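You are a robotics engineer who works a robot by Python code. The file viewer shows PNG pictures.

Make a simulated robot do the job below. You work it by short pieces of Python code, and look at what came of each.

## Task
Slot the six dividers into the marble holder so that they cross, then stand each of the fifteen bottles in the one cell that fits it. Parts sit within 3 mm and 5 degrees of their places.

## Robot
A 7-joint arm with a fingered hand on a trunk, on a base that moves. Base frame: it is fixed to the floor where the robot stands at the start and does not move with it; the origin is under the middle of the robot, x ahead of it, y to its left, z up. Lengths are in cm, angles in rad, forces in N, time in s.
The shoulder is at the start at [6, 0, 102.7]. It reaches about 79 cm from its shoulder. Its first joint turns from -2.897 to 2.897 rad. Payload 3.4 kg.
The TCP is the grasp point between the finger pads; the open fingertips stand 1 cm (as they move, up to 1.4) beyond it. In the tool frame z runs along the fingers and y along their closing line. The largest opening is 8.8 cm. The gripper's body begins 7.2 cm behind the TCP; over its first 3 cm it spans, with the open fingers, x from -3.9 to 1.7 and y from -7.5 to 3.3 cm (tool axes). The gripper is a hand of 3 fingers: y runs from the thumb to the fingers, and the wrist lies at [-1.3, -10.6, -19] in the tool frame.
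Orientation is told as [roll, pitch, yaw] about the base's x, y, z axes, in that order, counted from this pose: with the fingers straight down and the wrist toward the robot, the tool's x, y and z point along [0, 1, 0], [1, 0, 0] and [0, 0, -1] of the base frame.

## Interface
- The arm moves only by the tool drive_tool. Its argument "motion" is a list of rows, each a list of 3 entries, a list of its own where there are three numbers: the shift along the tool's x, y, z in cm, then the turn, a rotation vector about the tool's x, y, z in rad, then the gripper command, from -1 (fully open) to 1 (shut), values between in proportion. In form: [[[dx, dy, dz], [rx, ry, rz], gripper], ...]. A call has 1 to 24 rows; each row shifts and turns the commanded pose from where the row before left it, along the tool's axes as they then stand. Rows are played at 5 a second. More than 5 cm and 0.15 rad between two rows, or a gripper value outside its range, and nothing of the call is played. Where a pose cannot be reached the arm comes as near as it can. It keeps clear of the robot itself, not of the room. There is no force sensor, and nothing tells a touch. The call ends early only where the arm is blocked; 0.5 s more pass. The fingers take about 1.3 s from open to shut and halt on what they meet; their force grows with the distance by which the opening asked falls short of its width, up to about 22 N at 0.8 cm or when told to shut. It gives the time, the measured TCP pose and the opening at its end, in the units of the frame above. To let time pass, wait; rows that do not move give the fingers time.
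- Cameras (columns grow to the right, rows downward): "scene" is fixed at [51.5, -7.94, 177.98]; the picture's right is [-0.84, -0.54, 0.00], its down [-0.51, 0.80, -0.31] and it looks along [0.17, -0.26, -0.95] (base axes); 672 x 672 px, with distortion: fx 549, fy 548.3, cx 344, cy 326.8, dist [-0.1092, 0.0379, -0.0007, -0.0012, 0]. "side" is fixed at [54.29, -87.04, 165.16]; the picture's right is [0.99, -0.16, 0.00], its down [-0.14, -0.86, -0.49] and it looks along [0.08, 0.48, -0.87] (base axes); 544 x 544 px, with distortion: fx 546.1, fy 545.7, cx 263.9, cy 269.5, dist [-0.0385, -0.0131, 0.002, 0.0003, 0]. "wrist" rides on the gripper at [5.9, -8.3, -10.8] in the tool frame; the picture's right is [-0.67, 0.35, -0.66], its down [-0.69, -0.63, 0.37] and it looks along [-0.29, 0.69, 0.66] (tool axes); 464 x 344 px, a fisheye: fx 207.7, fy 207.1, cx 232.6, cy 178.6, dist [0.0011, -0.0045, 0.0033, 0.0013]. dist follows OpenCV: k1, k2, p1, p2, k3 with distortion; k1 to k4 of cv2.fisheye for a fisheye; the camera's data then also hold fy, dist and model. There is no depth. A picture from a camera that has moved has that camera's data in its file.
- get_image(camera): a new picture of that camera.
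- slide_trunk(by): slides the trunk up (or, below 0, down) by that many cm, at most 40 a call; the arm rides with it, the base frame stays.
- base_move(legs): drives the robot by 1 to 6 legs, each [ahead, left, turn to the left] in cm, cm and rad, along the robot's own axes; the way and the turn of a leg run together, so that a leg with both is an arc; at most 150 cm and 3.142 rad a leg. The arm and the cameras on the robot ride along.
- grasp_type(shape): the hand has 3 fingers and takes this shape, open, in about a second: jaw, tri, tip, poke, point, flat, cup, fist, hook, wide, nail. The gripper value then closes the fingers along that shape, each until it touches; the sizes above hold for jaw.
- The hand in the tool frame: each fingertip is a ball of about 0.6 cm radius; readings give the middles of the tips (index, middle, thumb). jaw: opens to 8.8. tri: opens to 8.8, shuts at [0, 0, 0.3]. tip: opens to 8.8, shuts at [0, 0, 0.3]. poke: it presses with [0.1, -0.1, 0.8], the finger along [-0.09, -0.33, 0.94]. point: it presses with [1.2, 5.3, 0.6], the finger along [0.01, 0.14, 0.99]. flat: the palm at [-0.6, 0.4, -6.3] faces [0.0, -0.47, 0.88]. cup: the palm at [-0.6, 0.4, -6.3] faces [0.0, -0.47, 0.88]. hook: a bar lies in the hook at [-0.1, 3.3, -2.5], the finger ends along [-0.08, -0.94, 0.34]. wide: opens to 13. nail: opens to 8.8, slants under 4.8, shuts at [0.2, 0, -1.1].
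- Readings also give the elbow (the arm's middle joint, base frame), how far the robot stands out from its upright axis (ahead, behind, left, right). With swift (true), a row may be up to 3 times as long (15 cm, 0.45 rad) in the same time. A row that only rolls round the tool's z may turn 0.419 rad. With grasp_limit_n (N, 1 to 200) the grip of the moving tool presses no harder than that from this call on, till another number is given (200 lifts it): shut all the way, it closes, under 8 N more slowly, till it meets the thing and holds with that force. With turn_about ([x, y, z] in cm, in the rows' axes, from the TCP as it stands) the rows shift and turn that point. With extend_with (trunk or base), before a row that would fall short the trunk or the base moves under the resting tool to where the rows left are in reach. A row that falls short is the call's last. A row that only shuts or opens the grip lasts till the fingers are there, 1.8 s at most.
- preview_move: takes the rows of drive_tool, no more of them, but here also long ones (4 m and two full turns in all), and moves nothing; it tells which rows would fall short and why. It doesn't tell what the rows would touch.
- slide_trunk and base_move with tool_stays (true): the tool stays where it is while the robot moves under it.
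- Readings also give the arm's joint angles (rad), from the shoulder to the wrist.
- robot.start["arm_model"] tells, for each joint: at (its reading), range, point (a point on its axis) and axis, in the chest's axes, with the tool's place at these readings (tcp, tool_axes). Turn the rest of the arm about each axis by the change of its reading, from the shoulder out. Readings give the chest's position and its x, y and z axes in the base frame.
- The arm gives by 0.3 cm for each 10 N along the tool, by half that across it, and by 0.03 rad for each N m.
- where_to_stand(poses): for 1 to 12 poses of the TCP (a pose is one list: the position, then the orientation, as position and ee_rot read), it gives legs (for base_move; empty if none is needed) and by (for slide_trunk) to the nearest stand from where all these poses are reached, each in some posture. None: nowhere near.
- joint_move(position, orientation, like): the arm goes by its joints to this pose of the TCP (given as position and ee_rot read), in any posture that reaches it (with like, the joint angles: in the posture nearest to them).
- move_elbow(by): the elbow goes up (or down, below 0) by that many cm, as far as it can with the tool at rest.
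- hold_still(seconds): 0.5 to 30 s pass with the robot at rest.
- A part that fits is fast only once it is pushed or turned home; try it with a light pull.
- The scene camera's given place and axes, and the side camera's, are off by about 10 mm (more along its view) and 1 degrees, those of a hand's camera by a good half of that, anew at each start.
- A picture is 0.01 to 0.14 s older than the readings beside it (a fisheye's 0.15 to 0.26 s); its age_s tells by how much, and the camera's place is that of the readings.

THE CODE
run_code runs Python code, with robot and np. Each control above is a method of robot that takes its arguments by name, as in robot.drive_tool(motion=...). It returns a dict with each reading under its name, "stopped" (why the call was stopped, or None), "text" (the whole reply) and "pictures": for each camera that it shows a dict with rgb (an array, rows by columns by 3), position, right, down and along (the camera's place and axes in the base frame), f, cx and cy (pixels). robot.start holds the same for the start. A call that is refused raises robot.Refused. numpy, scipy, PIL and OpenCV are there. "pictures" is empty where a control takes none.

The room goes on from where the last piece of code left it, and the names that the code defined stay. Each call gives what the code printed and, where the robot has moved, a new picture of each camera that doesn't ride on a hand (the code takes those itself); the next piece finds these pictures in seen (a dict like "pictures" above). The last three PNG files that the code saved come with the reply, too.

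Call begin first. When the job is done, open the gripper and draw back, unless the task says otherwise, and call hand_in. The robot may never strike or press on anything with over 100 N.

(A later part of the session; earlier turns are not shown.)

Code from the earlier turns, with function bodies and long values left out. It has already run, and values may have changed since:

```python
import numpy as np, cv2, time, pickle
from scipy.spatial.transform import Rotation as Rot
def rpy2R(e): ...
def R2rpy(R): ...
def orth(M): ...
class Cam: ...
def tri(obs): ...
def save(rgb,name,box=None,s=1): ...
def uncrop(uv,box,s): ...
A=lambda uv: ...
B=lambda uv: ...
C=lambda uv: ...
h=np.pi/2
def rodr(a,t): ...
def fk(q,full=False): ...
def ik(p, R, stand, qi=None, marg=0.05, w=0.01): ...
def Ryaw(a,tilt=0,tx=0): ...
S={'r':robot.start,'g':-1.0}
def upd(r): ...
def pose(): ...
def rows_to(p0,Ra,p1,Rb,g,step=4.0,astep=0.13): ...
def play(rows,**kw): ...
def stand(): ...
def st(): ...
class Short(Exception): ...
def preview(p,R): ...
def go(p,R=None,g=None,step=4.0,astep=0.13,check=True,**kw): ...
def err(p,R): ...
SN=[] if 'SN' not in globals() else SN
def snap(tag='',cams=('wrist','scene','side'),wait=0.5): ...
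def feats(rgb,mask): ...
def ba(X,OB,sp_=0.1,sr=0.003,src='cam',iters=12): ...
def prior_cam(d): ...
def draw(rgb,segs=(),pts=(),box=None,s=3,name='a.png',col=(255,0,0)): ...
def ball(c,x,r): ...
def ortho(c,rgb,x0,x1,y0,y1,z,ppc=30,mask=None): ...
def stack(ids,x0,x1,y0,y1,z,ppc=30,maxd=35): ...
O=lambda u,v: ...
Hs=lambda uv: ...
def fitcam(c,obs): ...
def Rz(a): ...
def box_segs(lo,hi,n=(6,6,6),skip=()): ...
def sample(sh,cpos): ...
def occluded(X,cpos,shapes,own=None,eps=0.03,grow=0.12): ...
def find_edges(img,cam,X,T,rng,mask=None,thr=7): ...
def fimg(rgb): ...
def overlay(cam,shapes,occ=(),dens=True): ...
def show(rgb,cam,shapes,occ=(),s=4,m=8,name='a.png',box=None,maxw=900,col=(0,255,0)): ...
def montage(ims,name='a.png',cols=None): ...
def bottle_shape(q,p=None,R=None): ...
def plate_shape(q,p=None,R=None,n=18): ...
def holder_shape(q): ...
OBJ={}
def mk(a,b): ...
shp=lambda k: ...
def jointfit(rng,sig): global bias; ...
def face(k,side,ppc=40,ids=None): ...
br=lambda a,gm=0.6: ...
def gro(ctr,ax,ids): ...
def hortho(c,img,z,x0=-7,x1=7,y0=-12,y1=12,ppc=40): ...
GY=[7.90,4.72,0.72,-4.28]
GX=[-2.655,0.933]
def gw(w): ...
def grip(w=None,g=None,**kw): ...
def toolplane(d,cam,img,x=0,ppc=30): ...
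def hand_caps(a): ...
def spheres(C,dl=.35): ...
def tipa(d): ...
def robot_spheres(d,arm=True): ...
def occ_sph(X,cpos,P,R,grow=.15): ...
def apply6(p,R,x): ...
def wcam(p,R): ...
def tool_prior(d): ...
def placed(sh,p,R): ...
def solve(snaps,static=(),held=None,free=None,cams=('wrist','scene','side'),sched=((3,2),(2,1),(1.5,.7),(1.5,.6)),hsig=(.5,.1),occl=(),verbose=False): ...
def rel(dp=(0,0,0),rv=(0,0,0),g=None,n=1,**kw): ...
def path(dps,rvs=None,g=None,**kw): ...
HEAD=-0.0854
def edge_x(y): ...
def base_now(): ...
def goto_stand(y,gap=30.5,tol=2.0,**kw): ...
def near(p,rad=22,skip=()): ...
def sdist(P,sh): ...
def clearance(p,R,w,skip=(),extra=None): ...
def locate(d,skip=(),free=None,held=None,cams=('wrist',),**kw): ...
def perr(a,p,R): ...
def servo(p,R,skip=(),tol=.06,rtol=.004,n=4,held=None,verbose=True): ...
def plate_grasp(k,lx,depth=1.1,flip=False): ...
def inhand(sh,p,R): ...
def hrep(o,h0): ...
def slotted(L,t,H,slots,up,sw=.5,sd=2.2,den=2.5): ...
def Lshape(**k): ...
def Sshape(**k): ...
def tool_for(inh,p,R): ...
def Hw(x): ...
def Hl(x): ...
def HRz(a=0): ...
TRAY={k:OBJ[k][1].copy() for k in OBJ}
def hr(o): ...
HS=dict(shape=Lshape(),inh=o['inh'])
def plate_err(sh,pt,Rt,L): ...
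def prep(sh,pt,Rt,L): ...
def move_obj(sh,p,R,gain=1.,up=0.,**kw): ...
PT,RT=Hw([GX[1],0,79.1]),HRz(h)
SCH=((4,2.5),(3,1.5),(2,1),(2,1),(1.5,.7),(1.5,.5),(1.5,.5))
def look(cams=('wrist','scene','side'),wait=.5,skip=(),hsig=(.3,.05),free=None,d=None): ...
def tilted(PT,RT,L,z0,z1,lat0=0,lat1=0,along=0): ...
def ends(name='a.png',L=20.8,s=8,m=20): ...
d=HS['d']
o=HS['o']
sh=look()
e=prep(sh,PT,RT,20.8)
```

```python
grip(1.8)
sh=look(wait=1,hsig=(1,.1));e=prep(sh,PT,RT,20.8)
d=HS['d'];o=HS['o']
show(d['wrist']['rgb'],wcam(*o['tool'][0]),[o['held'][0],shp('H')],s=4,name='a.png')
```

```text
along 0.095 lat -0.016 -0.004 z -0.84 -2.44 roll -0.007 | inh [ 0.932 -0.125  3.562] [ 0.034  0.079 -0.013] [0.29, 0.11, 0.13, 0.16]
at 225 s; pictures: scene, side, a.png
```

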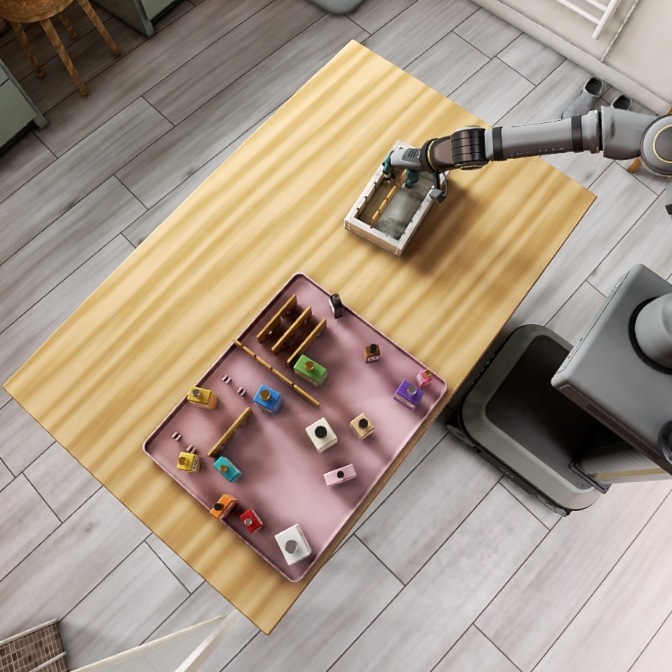

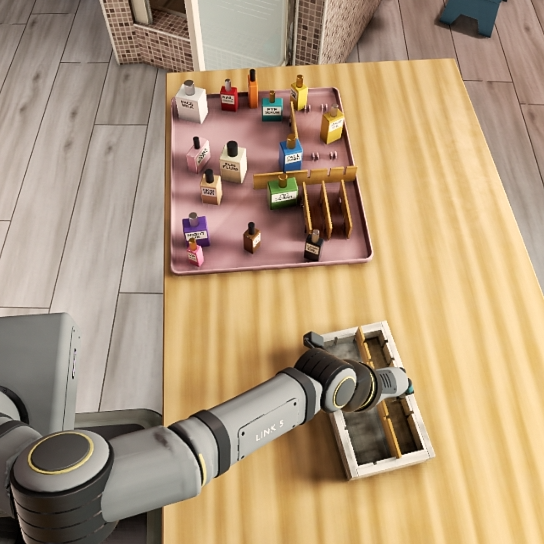

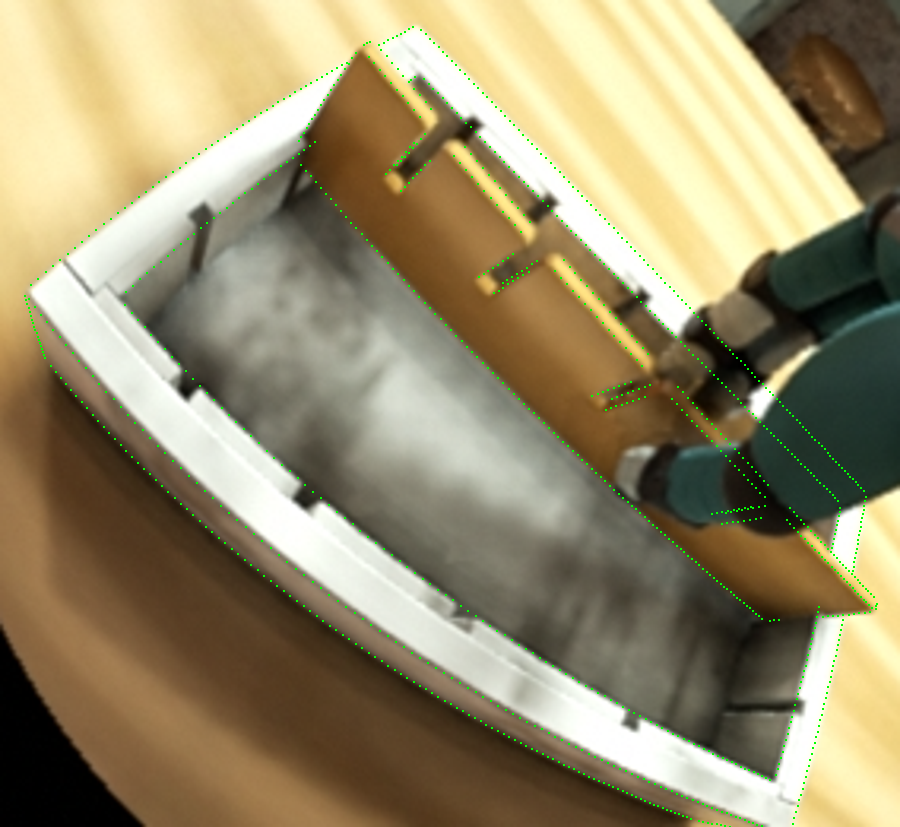

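```python
def seat_fn(base,loc,yaw):
    def fn(q):
        return placed(base,Hw(np.array(loc))+HRz(yaw)@q[:3],HRz(yaw)@Rot.from_rotvec(q[3:6]).as_matrix())
    return fn
def seat_q(sh,loc,yaw): return np.concatenate([HRz(yaw).T@(sh['p']-Hw(np.array(loc))),Rot.from_matrix(HRz(yaw).T@sh['R']).as_rotvec()])
def seat_obj(k,sh,base,loc,yaw):
    fn=seat_fn(base,loc,yaw);OBJ[k]=[fn,seat_q(sh,loc,yaw)]
def opos(k): return shp(k)['p']
def near(p,rad=22,skip=()):
    return [shp(k) for k in OBJ if k not in skip and np.linalg.norm(opos(k)[:2]-p[:2])<rad+(8 if k[0] in 'LH' else 0)]
def clearance(p,R,w,skip=(),extra=None):
    A=np.array
    P,r=spheres(hand_caps(w/2+.58)+[(A([-.5,1.,-8.]),A([-1.2,-5,-12.]),3.,3.6),(A([6.8,-9.5,-12.]),A([1.,-9,-15.]),2.5,1.6)]);P=P@R.T+p
    S_={k:shp(k) for k in OBJ if k not in skip and np.linalg.norm(opos(k)[:2]-p[:2])<25};S_.update(extra or {})
    o={k:float((sdist(P,s)-r).min()) for k,s in S_.items()}
    return sorted([(round(v,2),k) for k,v in o.items()])[:3] or [(9,None)]
def track(keys,d=None,cams=('wrist','scene','side'),sig=(.1,.1,.5,.02,.05,.01),n=4):
    d=d or snap('track',cams=cams);dl=d if isinstance(d,list) else [d]
    for it in range(n):
        o=solve(dl,static=near(dl[0]['p'],skip=keys),free={k:(OBJ[k][0],OBJ[k][1],sig) for k in keys},cams=cams,sched=SCH if it==0 or ch>.1 else SCH[2:])
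        ch=max(np.abs((o['free'][k]-OBJ[k][1])*[1,1,1,5,5,5]).max() for k in keys)
        for k in keys: OBJ[k][1]=o['free'][k]
        if ch<.02: break
    HS['d']=dl[-1];HS['o']=o;return o
def zends(k):
    q=OBJ[k][1];L=10.4 if k[0]=='L' else 5.55;return np.array([q[2]-q[4]*L,q[2]+q[4]*L])
seat_obj('L1',sh,Lshape(),(GX[1],0,76.2),h)
rel((0,0,3.5));grip(g=1,grasp_limit_n=200)
Rp=Ryaw(OBJ['H'][1][2]);pp=Hw([GX[1]-.6,6.5,84])
go(pp,Rp);d,o=servo(pp,Rp,n=2)
o=track(['L1']);print(OBJ['L1'][1],zends('L1'),Hl(o['tool'][0][0]))
ztop=76.2+OBJ['L1'][1][2]-OBJ['L1'][1][4]*6.5+4.33;print(ztop)
rel((0,0,ztop+.9+.1-o['tool'][0][0][2]),n=2)
for k in range(3):
    o=track(['L1']);print(OBJ['L1'][1],zends('L1'),Hl(o['tool'][0][0]))
    if k<2: rel((0,0,-.25))
show(HS['d']['wrist']['rgb'],wcam(*o['tool'][0]),[shp('L1'),shp('H')],s=4,name='a.png')
```

```text
servo [ 0.288 -0.136 -0.134] [ 0.003  0.005 -0.001]
  servo [-0.198 -0.004  0.044] [-0.004 -0.001 -0.001]
[ 0.092 -0.003  1.253 -0.005 -0.076 -0.002] [2.041 0.464] [ 0.125  6.514 84.051]
82.27551842145007
[ 0.083  0.001  1.245 -0.004 -0.074 -0.004] [2.013 0.477] [ 0.128  6.512 83.267]
[ 0.062  0.001  1.244 -0.    -0.072 -0.004] [1.994 0.494] [ 0.147  6.537 83.027]
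[ 0.244 -0.163  1.046 -0.062 -0.155  0.01 ] [ 2.66  -0.567] [ 0.207  6.499 82.776]
at 248 s; pictures: scene, side, a.png
```

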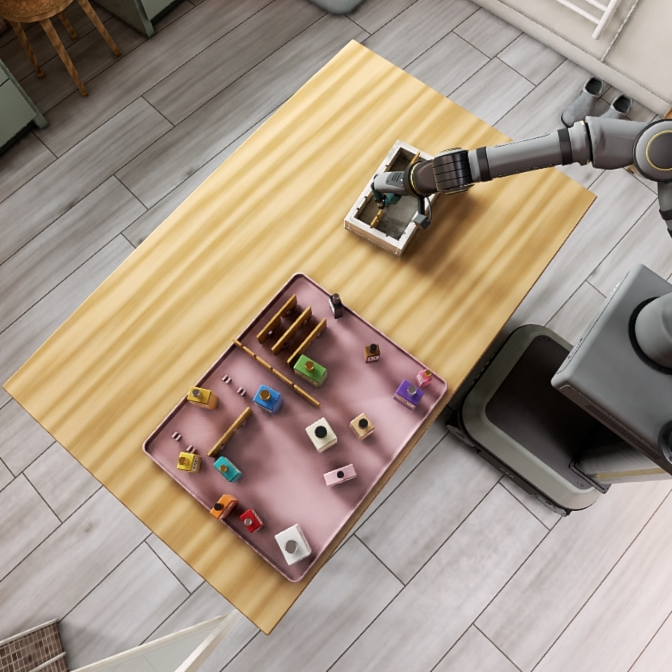

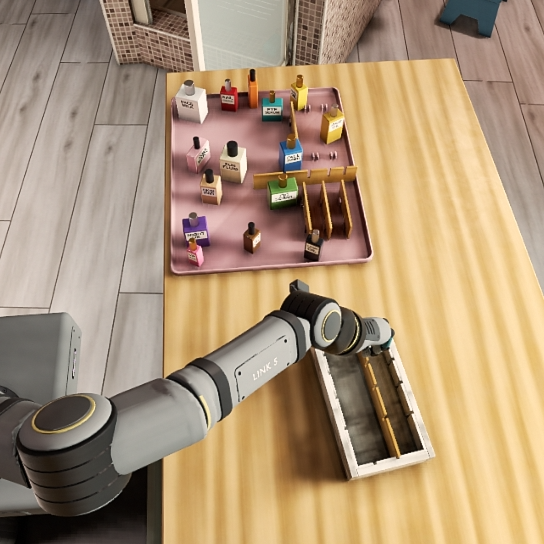

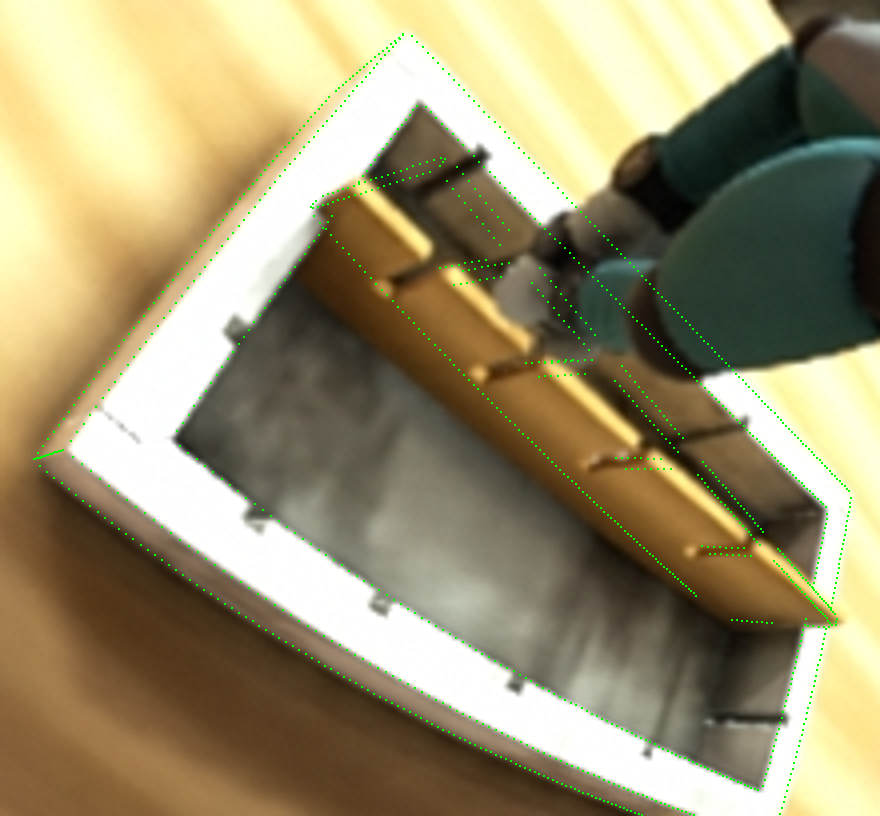

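```python
OBJ['L1'][1]=np.zeros(6);dA=HS['d']
go(Hw([0,-3,89]),Rp,g=gw(2.4));dB=snap('chk')
o=track(['L1'],[dA,dB]);print(OBJ['L1'][1],zends('L1'),o['stats'])
show(dB['wrist']['rgb'],wcam(*o['tool'][1]),[shp('L1'),shp('H')],s=4,name='a.png',maxw=700)
pg,Rg=plate_grasp('L2',-1.0);print(pg,R2rpy(Rg),clearance(pg,Rg,2.0,skip=('L2',)))
for lx in [-2.2,2.7]: print(lx,clearance(*plate_grasp('L2',lx),2.0,skip=('L2',)))
```

```text
[ 0.022  0.     0.017 -0.002  0.001 -0.003] [0.008 0.026] {('wrist', 'st'): (377, 0.26), ('wrist', 'L1'): (299, 0.17), ('scene', 'L1'): (188, 0.18), ('side', 'L1'): (151, 0.14)}
[ 73.114 -19.816  79.03 ] [ 0.     0.    -1.624] [(-0.44, 'green'), (-0.03, 'blue'), (0.13, 'S2')]
-2.2 [(-0.59, 'green'), (-0.23, 'blue'), (0.14, 'S2')]
2.7 [(0.18, 'S3'), (1.55, 'S2'), (2.24, 'blue')]
at 252 s; pictures: scene, side, a.png
```

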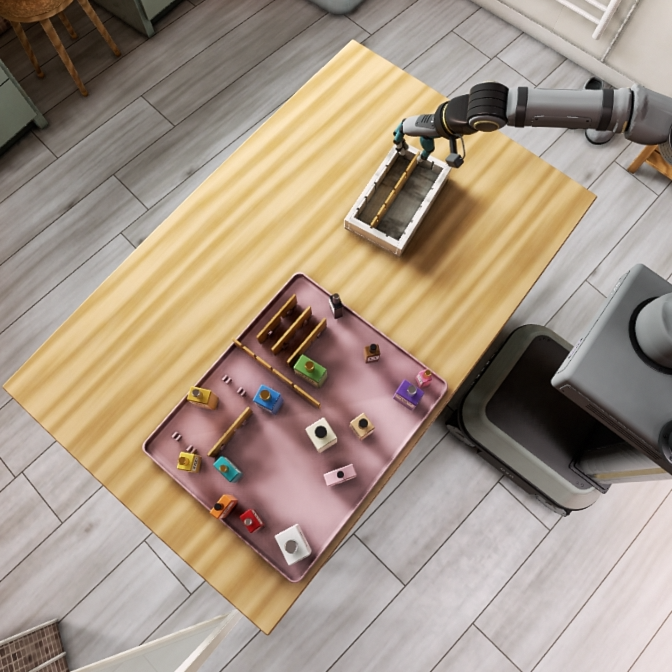

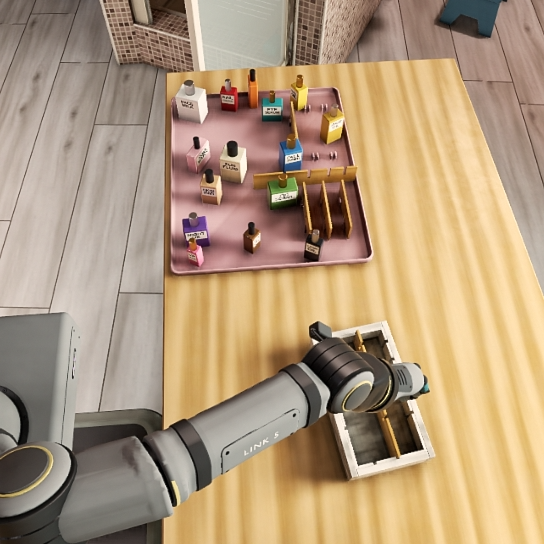

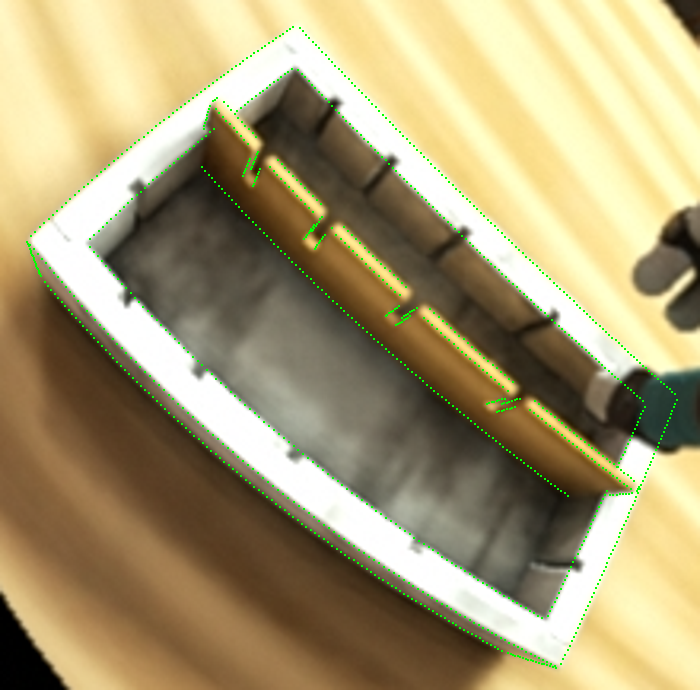

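```python
for lx in [-.7,1.9,2.1,2.4,2.7,3.3]:
    for w in(1.5,):
        for dep in(.9,1.1): print(lx,w,dep,clearance(*plate_grasp('L2',lx,dep),w,skip=('L2',)))
pg,Rg=plate_grasp('L2',2.1,1.0)
for y in(-10,-15,-20):
    q,e=ik(pg,Rg,(edge_x(y)-30.5,y,HEAD,102.6),S['r']['joint angles']);print(y,q,e)
```

```text
-0.7 1.5 0.9 [(-0.09, 'green'), (0.22, 'blue'), (0.51, 'S2')]
-0.7 1.5 1.1 [(-0.14, 'green'), (0.17, 'blue'), (0.46, 'S2')]
1.9 1.5 0.9 [(0.41, 'S3'), (1.0, 'S2'), (1.6, 'blue')]
1.9 1.5 1.1 [(0.35, 'S3'), (0.92, 'S2'), (1.56, 'blue')]
2.1 1.5 0.9 [(0.41, 'S3'), (1.16, 'S2'), (1.78, 'blue')]
2.1 1.5 1.1 [(0.34, 'S3'), (1.09, 'S2'), (1.74, 'blue')]
2.4 1.5 0.9 [(0.42, 'S3'), (1.41, 'S2'), (2.05, 'blue')]
2.4 1.5 1.1 [(0.35, 'S3'), (1.35, 'S2'), (2.01, 'blue')]
2.7 1.5 0.9 [(0.44, 'S3'), (1.67, 'S2'), (2.32, 'blue')]
2.7 1.5 1.1 [(0.38, 'S3'), (1.61, 'S2'), (2.29, 'blue')]
3.3 1.5 0.9 [(0.56, 'S3'), (2.03, 'S4'), (2.22, 'S2')]
3.3 1.5 1.1 [(0.5, 'S3'), (1.95, 'S4'), (2.16, 'S2')]
-10 [ 0.094  1.158  0.404  0.979 -1.068  1.321  2.069] 0.0004360204629323792
-15 [ 0.01   1.208  0.457  0.901 -1.087  1.407  2.115] 7.423891932486773e-05
-20 [-0.124  1.275  0.422  0.754 -1.029  1.48   2.119] 0.0005078956460735866
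at 252 s; pictures: none, as the robot has not moved
```

```python
def servo(p,R,skip=(),tol=.07,rtol=.008,n=4,verbose=False):
    for it in range(n):
        d=snap('servo',cams=('wrist',));o=locate(d,skip=skip);e,er=perr(o['tool'][0],p,R)
        if np.abs(e[:2]).max()<tol and abs(e[2])<2*tol and np.abs(er).max()<rtol: break
        g_=.9 if it==0 else .6
        if it<n-1: path([-g_*e+[0,0,.3],(0,0,-.3)],[-g_*er*(np.abs(er)>.003),(0,0,0)])
    print('  servo',it,e,er)
    return d,o
def inhand(sh,p,R): return (sh,R.T@(sh['p']-p),R.T@sh['R'])
def descend(p,R,o,dz=(.6,.3,.1)):
    e,er=perr(o['tool'][0],p,R);e[:2]*=.5
    path([-e*f for f in dz])
pg,Rg=plate_grasp('L2',2.4,1.0)
go((66,-62,97),Ryaw(0),g=gw(1.5))
goto_stand(-11);st()
go(pg+[-3,0,16],Ryaw(-.8));go(pg+[0,0,9],Rg);st()
go(pg+[0,0,2.2],Rg,step=2)
d,o=servo(pg+[0,0,2.2],Rg)
descend(pg,Rg,o)
d0=snap('pre');o0=locate(d0);print(perr(o0['tool'][0],pg,Rg),d0['r']['grip_width'])
show(d0['wrist']['rgb'],wcam(*o0['tool'][0]),[shp('L2')],box=(90,80,350,310),s=3)
```

```text
pos [70.25, -9.8, 97.02] rot [0.002, -0.001, -0.001] w 1.46 q [1.004, 0.696, 1.438, 1.84, -1.197, 0.768, 0.815] base [15.84, -11.4, -0.086] cz 102.67
pos [76.41, -20.08, 87.88] rot [-0.004, 0.001, -1.625] w 1.46 q [0.201, 1.103, 0.749, 0.918, -1.274, 1.58, 2.0] base [15.83, -11.43, -0.086] cz 102.49
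  servo 1 [0.019 0.025 0.125] [0.001 0.003 0.001]
(array([-0.084,  0.133, -0.04 ]), array([0.002, 0.003, 0.001])) 1.46
at 265 s; pictures: scene, side, a.png
```

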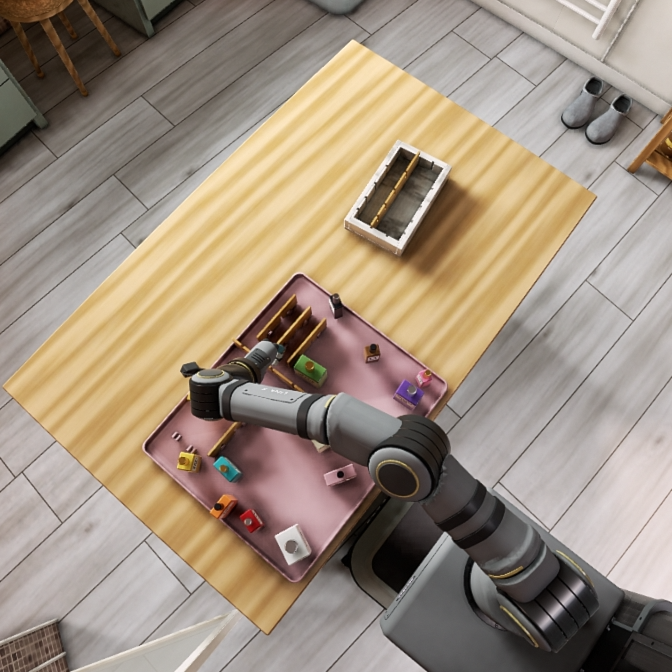

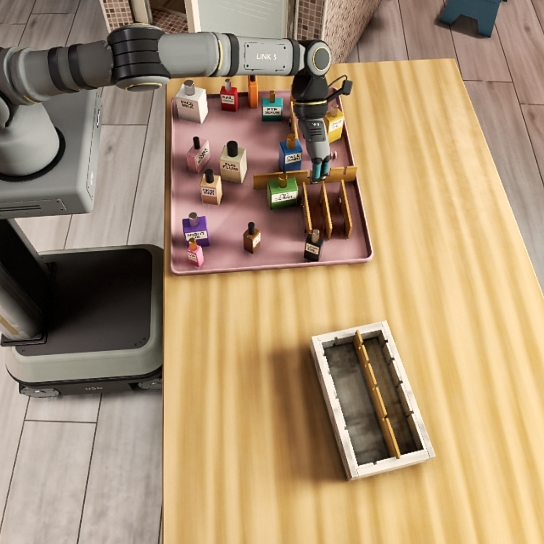

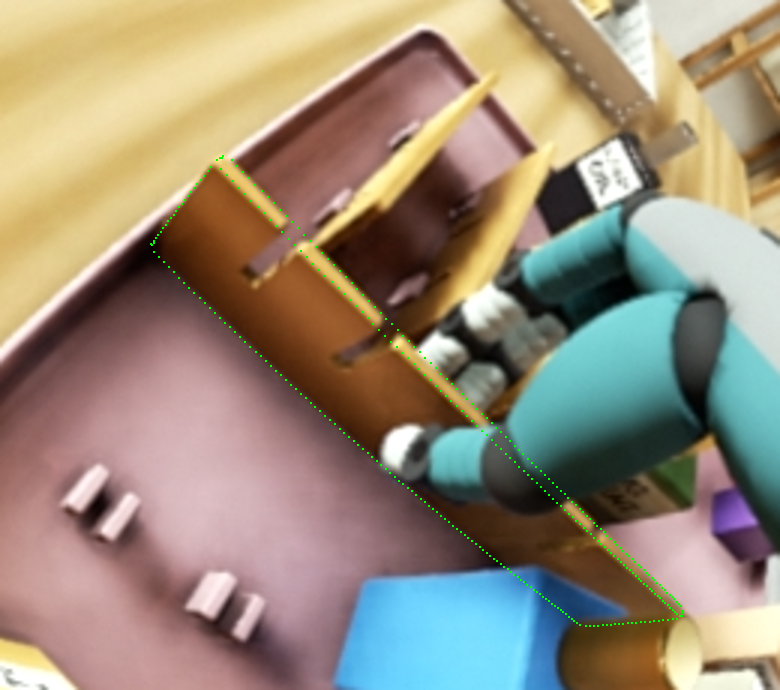

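```python
def take(k,shape,lift=1.5,force=8):
    d0=snap('pre');o0=locate(d0)
    h0=inhand(placed(shape,shp(k)['p'],shp(k)['R']),*o0['tool'][0]);TRAY[k]=OBJ[k][1].copy();del OBJ[k]
    HS.update(shape=shape,inh=h0[1:],R0=h0[2],key=k)
    grip(g=1,grasp_limit_n=force);sh=look(wait=1);ih()
    path([(0,0,.4),(0,0,lift-.4)]);sh=look();ih();return sh
def ih():
    o=HS['o'];print('  inh',o['inh'][0],Rot.from_matrix(o['inh'][1]@HS['R0'].T).as_rotvec(),[v for k,v in o['stats'].items() if k[1]=='held'],'w',HS['d']['r']['grip_width'])
rel((0,-.13,0))
sh=take('L2',Lshape())
assert abs(Rot.from_matrix(HS['inh'][1]@HS['R0'].T).as_rotvec()[2])<.08 and sh['p'][2]>76.5
p,R=pose();go(p+[0,0,4],R,step=1.5);sh=look();ih()
go(p+[-2,0,14],R,step=2.5);go((70,-17,96),Ryaw(0),step=3,astep=.1);sh=look();ih()
goto_stand(-64)
PT,RT=Hw([GX[0],0,79.1]),HRz(h)
sh=look();ih()
go(*tool_for(HS['inh'],PT+[0,0,7],RT),step=3);sh=look();prep(sh,PT,RT,20.8)
go(*tool_for(HS['inh'],PT+[0,0,2.5],RT),step=2);sh=look();prep(sh,PT,RT,20.8)
show(HS['d']['wrist']['rgb'],wcam(*HS['o']['tool'][0]),[sh,shp('H')],s=4,name='a.png',maxw=700)
```

```text
inh [-2.301 -0.335  3.594] [0.084 0.001 0.002] [(127, 0.18), (24, 0.11), (129, 0.14)] w 0.0
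  inh [-2.284 -0.309  3.614] [0.082 0.003 0.001] [(136, 0.15), (24, 0.14), (146, 0.19)] w 0.0
  inh [-2.263 -0.272  3.636] [ 0.089  0.013 -0.02 ] [(151, 0.17), (19, 0.19), (161, 0.2)] w 0.0
  inh [-2.186 -0.256  3.667] [ 0.086  0.03  -0.026] [(151, 0.15), (111, 0.26), (107, 0.24)] w 0.0
  inh [-2.126 -0.254  3.702] [ 0.09   0.046 -0.044] [(154, 0.13), (96, 0.22), (98, 0.16)] w 0.0
along 0.090 lat 0.032 -0.070 z 7.19 6.79 roll 0.002 | inh [-2.065 -0.247  3.754] [ 0.093  0.063 -0.051] [0.2, 0.15, 0.18, 0.18]
along -0.057 lat 0.118 -0.033 z 2.70 2.43 roll 0.009 | inh [-2.042 -0.283  3.745] [ 0.1    0.073 -0.054] [0.18, 0.17, 0.19, 0.12]
at 285 s; pictures: scene, side, a.png
```

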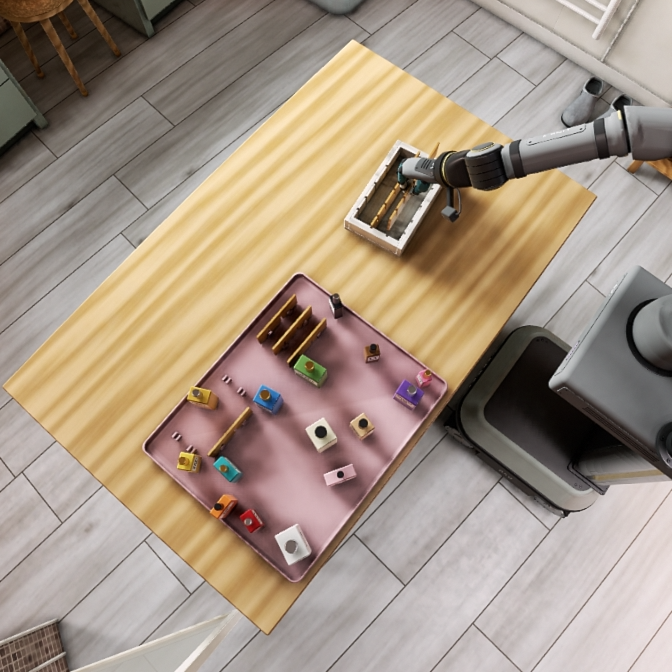

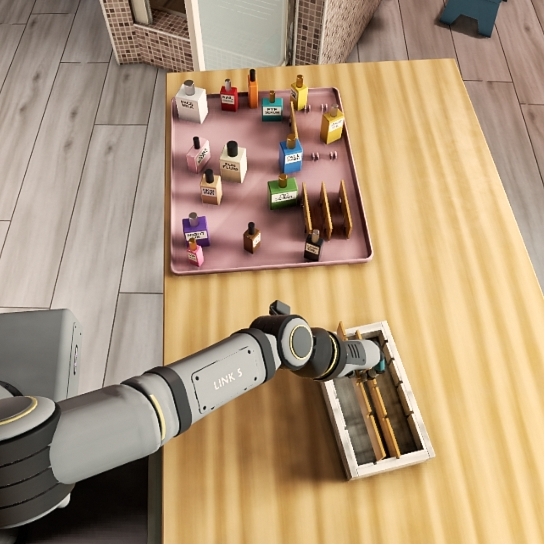

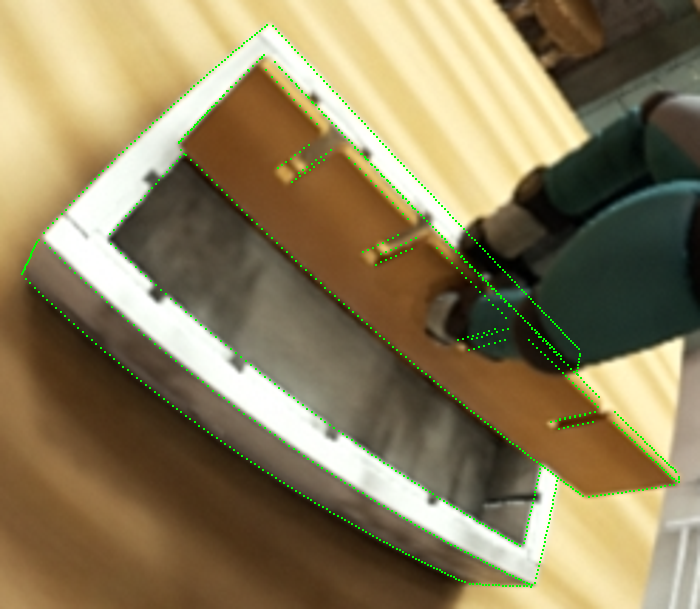

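```python
def align(PT,RT,L,z0,z1,need=(0,1),tol=.05,n=8,along=0.,up=.15,ztol=.15):
    sh=HS['o']['held'][0]
    for k in range(n):
        move_obj(sh,*tilted(PT,RT,L,z0,z1,along=along),gain=.75,up=up);sh=look();e=prep(sh,PT,RT,L)
        if all(abs(e['lat'][i])<(tol if i in need else .15) for i in(0,1)) and abs(e['along']-along)<.06 and all(abs(e['z'][i]-(z0,z1)[i])<ztol for i in need): return e
    raise Short('not aligned')
def tool_step(PT,RT,L,z0,z1,inh,along=0.,gain=.6):
    p,R=tilted(PT,RT,L,z0,z1,along=along);tp,tR=HS['o']['tool'][0]
    sh=placed(HS['shape'],tp+tR@inh[0],tR@inh[1]);move_obj(sh,p,R,gain=gain);sh=look();return prep(sh,PT,RT,L)
e=align(PT,RT,20.8,.8,.25,need=(1,))
rel((0,0,-e['z'][1]-.3));sh=look();e=prep(sh,PT,RT,20.8)
assert e['z'][1]<-.15
if abs(e['lat'][0])>.05 or abs(e['along'])>.06: e=align(PT,RT,20.8,.2,-.35,need=(0,),up=.1)
ib=HS['inh']
for z0,z1 in[(-.3,-.6),(-.9,-.9)]:
    e=tool_step(PT,RT,20.8,z0,z1,ib)
    if e['z'][0]>z0+.22 or e['z'][1]>z1+.22: print('held up');break
ends()
```

```text
along -0.045 lat -0.171 0.240 z 0.66 0.48 roll -0.002 | inh [-2.073 -0.318  3.737] [ 0.097  0.065 -0.036] [0.3, 0.15, 0.14, 0.12]
along 0.120 lat -0.053 0.012 z 0.73 0.16 roll 0.000 | inh [-2.072 -0.323  3.732] [ 0.097  0.064 -0.035] [0.22, 0.17, 0.13, 0.11]
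along -0.048 lat -0.072 -0.010 z 0.81 0.23 roll -0.000 | inh [-2.073 -0.316  3.743] [ 0.097  0.064 -0.035] [0.28, 0.15, 0.13, 0.1]
along 0.004 lat -0.078 -0.010 z 0.30 -0.34 roll -0.001 | inh [-2.061 -0.32   3.743] [ 0.096  0.068 -0.035] [0.28, 0.19, 0.12, 0.14]
along 0.016 lat 0.043 0.080 z 0.18 -0.36 roll 0.006 | inh [-2.062 -0.312  3.748] [ 0.096  0.066 -0.035] [0.28, 0.15, 0.16, 0.11]
along -0.018 lat 0.091 -0.007 z -0.36 -0.48 roll 0.007 | inh [-2.114 -0.335  3.719] [ 0.101  0.054 -0.035] [0.22, 0.15, 0.16, 0.15]
along -0.054 lat 0.015 -0.011 z -1.17 -0.51 roll 0.011 | inh [-2.208 -0.341  3.643] [ 0.108  0.024 -0.041] [0.24, 0.16, 0.23, 0.16]
held up
at 294 s; pictures: scene, side, a.png
```

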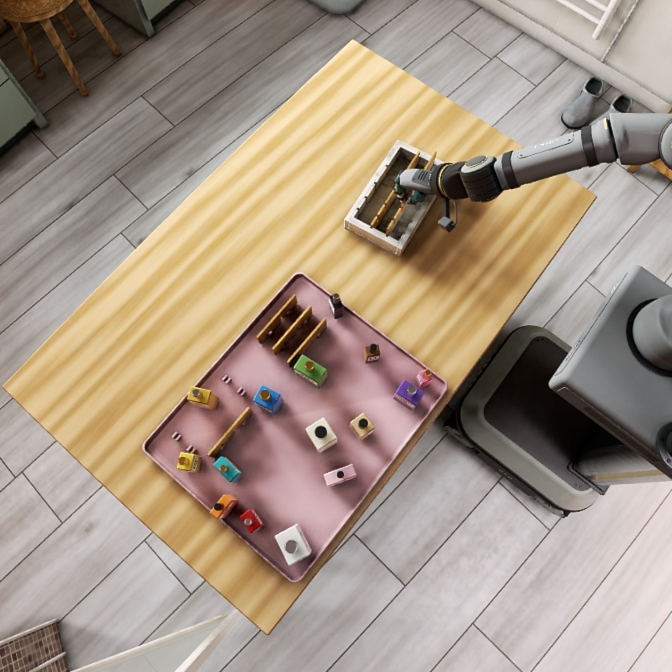

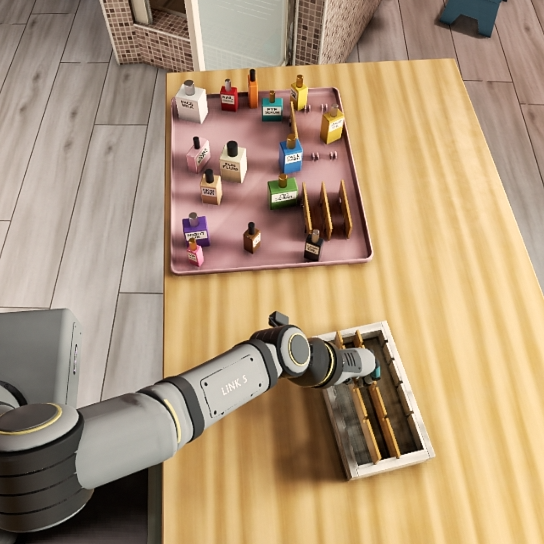

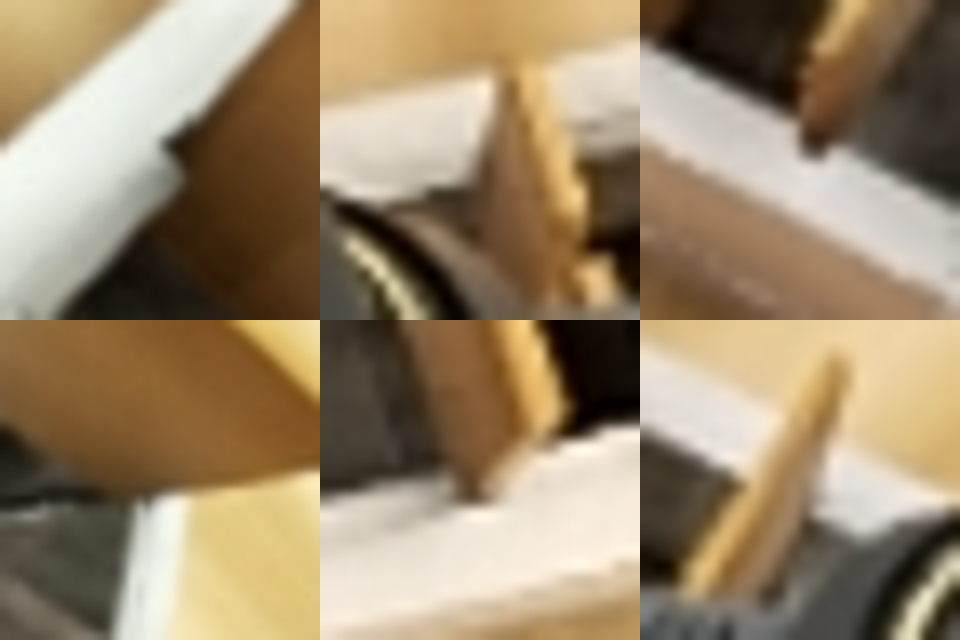

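```python
def sink(PT,RT,L,zend=-2.75,n=14,step=.45,thr=None):
    thr=thr or .012*L
    sh=HS['o']['held'][0];e=plate_err(sh,PT,RT,L)
    for k in range(n):
        dz=e['z'][0]-e['z'][1];zm=np.mean(e['z'])
        if zm<zend+.1 and abs(dz)<2*thr: return True
        lat=-.5*np.mean(e['lat'])
        if abs(dz)>thr:
            th=np.clip(dz/L*.6,-.02,.02)
            path([RT@[-np.sign(dz)*.08,lat,.12],(0,0,-.14)],[RT@[0,th,0],(0,0,0)])
        else: path([RT@[-.05*dz/thr,lat,max(-step,zend-zm)]],[RT@[0,dz/L*.6,0]])
        sh=look();e=prep(sh,PT,RT,L)
    return False
print(sink(PT,RT,20.8))
```

```text
along -0.050 lat 0.016 0.001 z -1.14 -0.49 roll 0.019 | inh [-2.265 -0.371  3.636] [ 0.119  0.013 -0.042] [0.25, 0.15, 0.28, 0.14]
along 0.081 lat 0.007 -0.020 z -0.84 -1.04 roll -0.009 | inh [-2.19  -0.293  3.693] [ 0.091  0.037 -0.04 ] [0.25, 0.13, 0.23, 0.13]
along 0.089 lat 0.039 -0.008 z -1.11 -1.74 roll -0.009 | inh [-2.088 -0.288  3.739] [ 0.09   0.057 -0.04 ] [0.26, 0.16, 0.17, 0.1]
along 0.061 lat 0.085 -0.013 z -1.26 -1.62 roll -0.000 | inh [-2.065 -0.334  3.729] [ 0.1    0.063 -0.042] [0.23, 0.17, 0.17, 0.15]
along -0.013 lat 0.080 -0.009 z -1.36 -1.63 roll 0.007 | inh [-2.015 -0.35   3.74 ] [ 0.104  0.072 -0.044] [0.26, 0.15, 0.15, 0.15]
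along -0.016 lat 0.012 -0.004 z -1.34 -1.64 roll 0.014 | inh [-1.954 -0.395  3.76 ] [ 0.116  0.081 -0.039] [0.24, 0.17, 0.24, 0.12]
along -0.037 lat 0.039 0.040 z -1.38 -1.64 roll 0.038 | inh [-1.887 -0.468  3.761] [ 0.137  0.085 -0.038] [0.26, 0.18, 0.3, 0.12]
along -0.033 lat 0.080 0.073 z -1.35 -1.66 roll 0.061 | inh [-1.859 -0.572  3.762] [ 0.166  0.094 -0.038] [0.32, 0.15, 0.2, 0.12]
along -0.014 lat 0.073 0.065 z -1.38 -1.66 roll 0.055 | inh [-1.807 -0.551  3.766] [ 0.154  0.103 -0.037] [0.28, 0.14, 0.21, 0.13]
along -0.029 lat 0.101 0.094 z -1.33 -1.65 roll 0.074 | inh [-1.765 -0.633  3.774] [ 0.179  0.111 -0.034] [0.27, 0.17, 0.19, 0.13]
along -0.032 lat 0.115 0.106 z -1.39 -1.63 roll 0.076 | inh [-1.66  -0.675  3.767] [ 0.176  0.117 -0.033] [0.27, 0.17, 0.19, 0.15]
along -0.059 lat 0.133 0.098 z -1.62 -1.67 roll 0.077 | inh [-1.549 -0.701  3.6  ] [ 0.18   0.113 -0.041] [0.27, 0.17, 0.16, 0.12]
along -0.055 lat 0.141 0.110 z -1.89 -1.89 roll 0.071 | inh [-1.502 -0.693  3.46 ] [ 0.175  0.112 -0.041] [0.3, 0.16, 0.18, 0.1]
along -0.065 lat 0.139 0.106 z -2.31 -2.26 roll 0.060 | inh [-1.451 -0.697  3.284] [ 0.163  0.108 -0.042] [0.31, 0.14, 0.17, 0.09]
False
at 312 s; pictures: scene, side
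```

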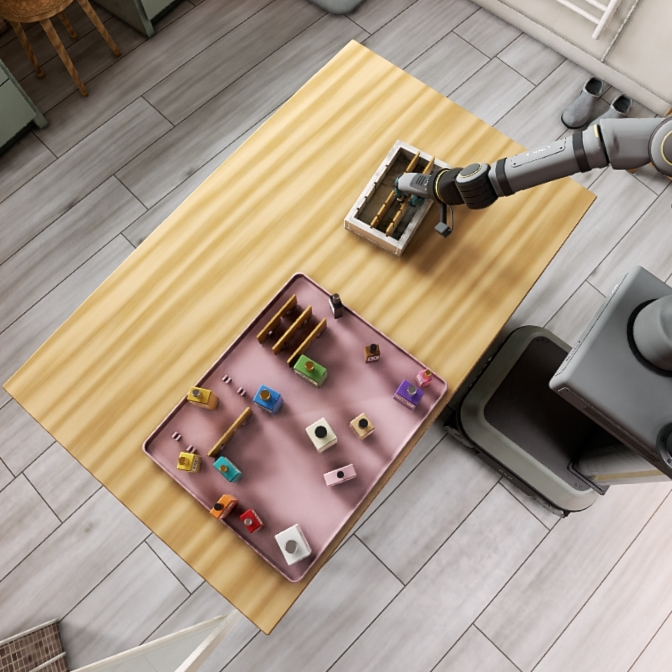

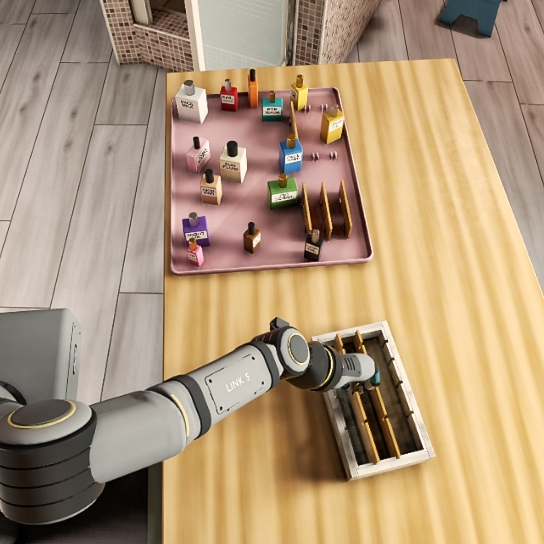

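```python
rel(RT@[.1,.25,0]);sh=look();e=prep(sh,PT,RT,20.8)
grip(1.5);upd(robot.hold_still(seconds=.5))
OBJ['L2']=[seat_fn(Lshape(),(GX[0],0,76.2),h),np.zeros(6)]
rel((0,0,4),n=3);dA=snap('chk')
go(Hw([0,-3,89]),Ryaw(.06),g=gw(1.6));dB=snap('chk')
def holder_check(dl,apply=True):
    o=solve(dl,free={'H':(holder_shape,OBJ['H'][1],[.5,.5,.05]+[1e-6]*7)},occl=near(Hw([0,0,80]),8,skip=('H',)),sched=SCH)
    dq=(o['free']['H']-OBJ['H'][1])[:3];print('holder moved',dq,'total',(o['free']['H']-TRAY['H'])[:3],o['stats'])
    if apply and (np.abs(dq[:2]).max()>.03 or abs(dq[2])>.003): OBJ['H'][1]=o['free']['H']
holder_check([dA,dB])
o=track(['L1','L2'],[dA,dB]);print(OBJ['L1'][1],zends('L1'),OBJ['L2'][1],zends('L2'))
show(dB['wrist']['rgb'],wcam(*o['tool'][1]),[shp('L1'),shp('L2'),shp('H')],s=4,name='a.png',maxw=700)
```

```text
along -0.067 lat 0.145 0.098 z -2.61 -2.26 roll 0.055 | inh [-1.492 -0.604  3.309] [ 0.157  0.096 -0.043] [0.28, 0.13, 0.18, 0.11]
holder moved [ 0.001 -0.005 -0.   ] total [ 0.001 -0.005 -0.   ] {('wrist', 'H'): (330, 0.28), ('scene', 'H'): (357, 0.11), ('side', 'H'): (256, 0.12)}
[ 0.043  0.005 -0.012 -0.002 -0.001 -0.001] [-0.001 -0.024] [-0.021  0.015  0.012  0.     0.    -0.001] [0.01  0.013]
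at 318 s; pictures: scene, side, a.png
```

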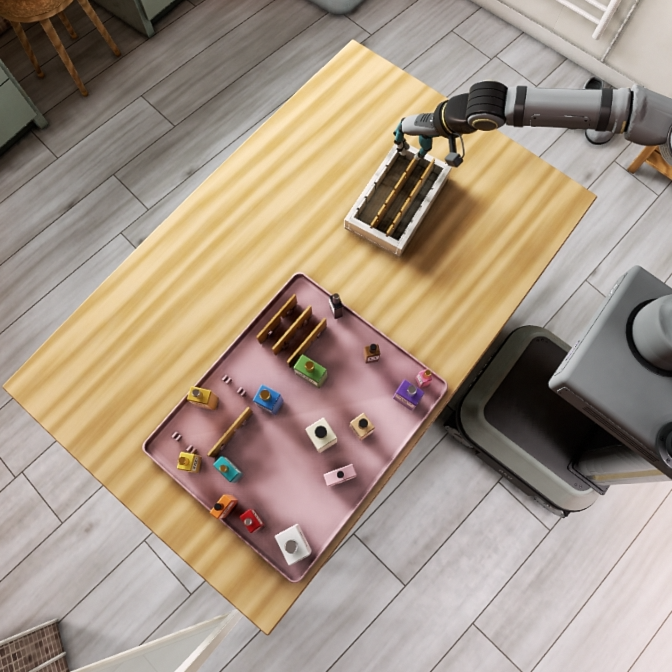

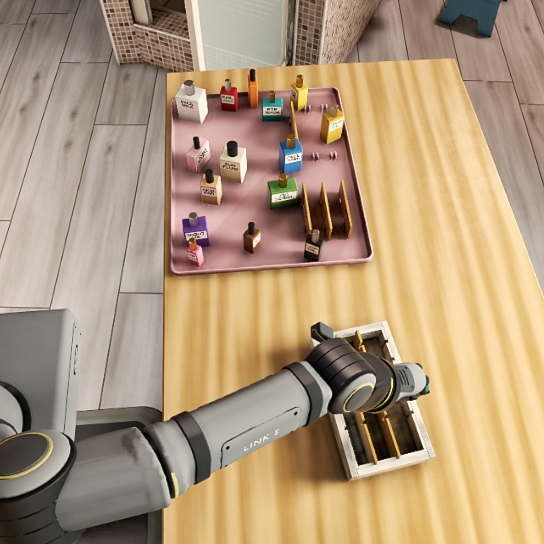

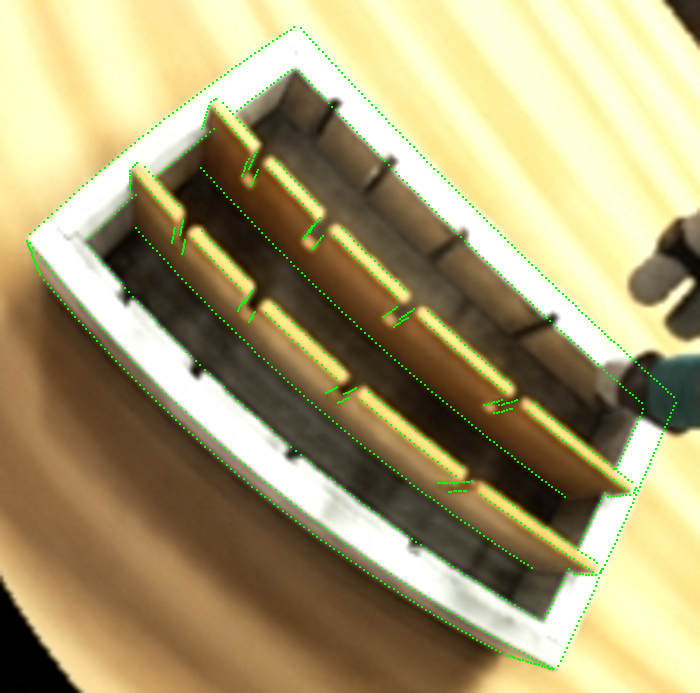

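```python
for gy in (GY[0],GY[3]):
  for tilt in(0,-.15,-.25):
    out=[]
    for dy in(-6,-10,-14):
        p=Hw([-1.06,gy,80]);y=p[1]+dy
        q,e=ik(p,Ryaw(.06+h,tilt),(edge_x(y)-30.5,y,HEAD,102.6),[.8,1.39,1.57,1.29,-.95,1.13,-.8]);out.append('%.1f q4=%.2f'%(e,q[3]))
    print(gy,tilt,out,clearance(Hw([-1.06,gy,80.6]),Ryaw(.06+h,tilt),1.5))
def short_grasp(k,lx=1.06,depth=.95,tilt=-.15):
    p,R=plate_grasp(k,lx,depth);return p,R@rodr([0,1,0],tilt)
for k in['S1','S2','S3','S4']:
    for tilt in(0,-.15):
        p,R=short_grasp(k,tilt=tilt);print(k,tilt,p,R2rpy(R),clearance(p,R,1.5,skip=(k,)))
```

```text
7.9 0 ['0.7 q4=0.24', '0.8 q4=0.24', '1.1 q4=0.24'] [(0.19, 'L2'), (0.22, 'L1'), (0.85, 'H')]
7.9 -0.15 ['0.0 q4=0.75', '0.0 q4=0.72', '0.0 q4=0.64'] [(0.13, 'L2'), (0.25, 'L1'), (0.79, 'H')]
7.9 -0.25 ['0.0 q4=0.96', '0.0 q4=0.94', '0.0 q4=0.89'] [(0.06, 'L2'), (0.24, 'L1'), (0.76, 'H')]
-4.28 0 ['1.9 q4=0.24', '2.0 q4=0.24', '2.3 q4=0.24'] [(0.2, 'L2'), (0.21, 'L1'), (3.23, 'H')]
-4.28 -0.15 ['0.0 q4=0.33', '0.1 q4=0.24', '0.4 q4=0.24'] [(0.14, 'L2'), (0.24, 'L1'), (3.23, 'H')]
-4.28 -0.25 ['0.0 q4=0.76', '0.0 q4=0.73', '0.0 q4=0.66'] [(0.07, 'L2'), (0.23, 'L1'), (3.17, 'H')]
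S1 0 [74.665 -5.085 79.18 ] [ 0.     0.    -0.084] [(2.16, 'teal'), (2.5, 'gold'), (3.87, 'yellow')]
S1 -0.15 [74.665 -5.085 79.18 ] [-0.15   0.    -0.084] [(1.91, 'teal'), (2.64, 'gold'), (3.16, 'orange')]
S2 0 [ 72.822 -26.989  79.18 ] [ 0.     0.    -0.082] [(0.91, 'green'), (1.11, 'S3'), (4.69, 'S4')]
S2 -0.15 [ 72.822 -26.989  79.18 ] [-0.15   0.    -0.082] [(0.57, 'green'), (1.06, 'S3'), (4.03, 'cream')]
S3 0 [ 76.619 -27.298  79.18 ] [ 0.     0.    -0.083] [(0.99, 'S2'), (1.13, 'S4'), (2.65, 'green')]
S3 -0.15 [ 76.619 -27.298  79.18 ] [-0.15   0.    -0.083] [(0.99, 'S2'), (1.08, 'S4'), (2.43, 'green')]
S4 0 [ 80.416 -27.609  79.18 ] [ 0.     0.    -0.084] [(0.99, 'S3'), (4.6, 'S2'), (5.59, 'blue')]
S4 -0.15 [ 80.416 -27.609  79.18 ] [-0.15   0.    -0.084] [(0.99, 'S3'), (3.76, 'blue'), (4.59, 'S2')]
at 318 s; pictures: none, as the robot has not moved
```

```python
m=(sol_cam[2][:,2]<73)&(sol_cam[2][:,2]>3)&(sol_cam[2][:,0]>30)&(sol_cam[2][:,0]<70)&(sol_cam[2][:,1]<25)&(sol_cam[2][:,1]>-100)
for x in sol_cam[2][m]: print(x.round(1),round(x[0]-edge_x(x[1]),1))
print([ (d['i'],round(d['wrist']['position'][0]-edge_x(d['wrist']['position'][1]),1)) for d in SN if d['wrist']['position'][0]-edge_x(d['wrist']['position'][1])<3])
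print(S['r']['stands out'])
montage([draw(robot.start['pictures']['wrist']['rgb'],box=(30,120,300,344),s=3,name=None),draw(SN[0]['side']['rgb'],box=(0,230,200,420),s=3.5,name=None)])
```

```text
[ 61.9 -38.5  66. ] 17.8
[ 61.4 -37.8  66.7] 17.3
[ 34.4 -20.8  29.4] -11.2
[(0, np.float64(-0.1)), (1, np.float64(2.5)), (2, np.float64(0.9)), (3, np.float64(1.9))]
[69.3, 25.5, 27.7, 25.7]
at 318 s; pictures: a.png
```

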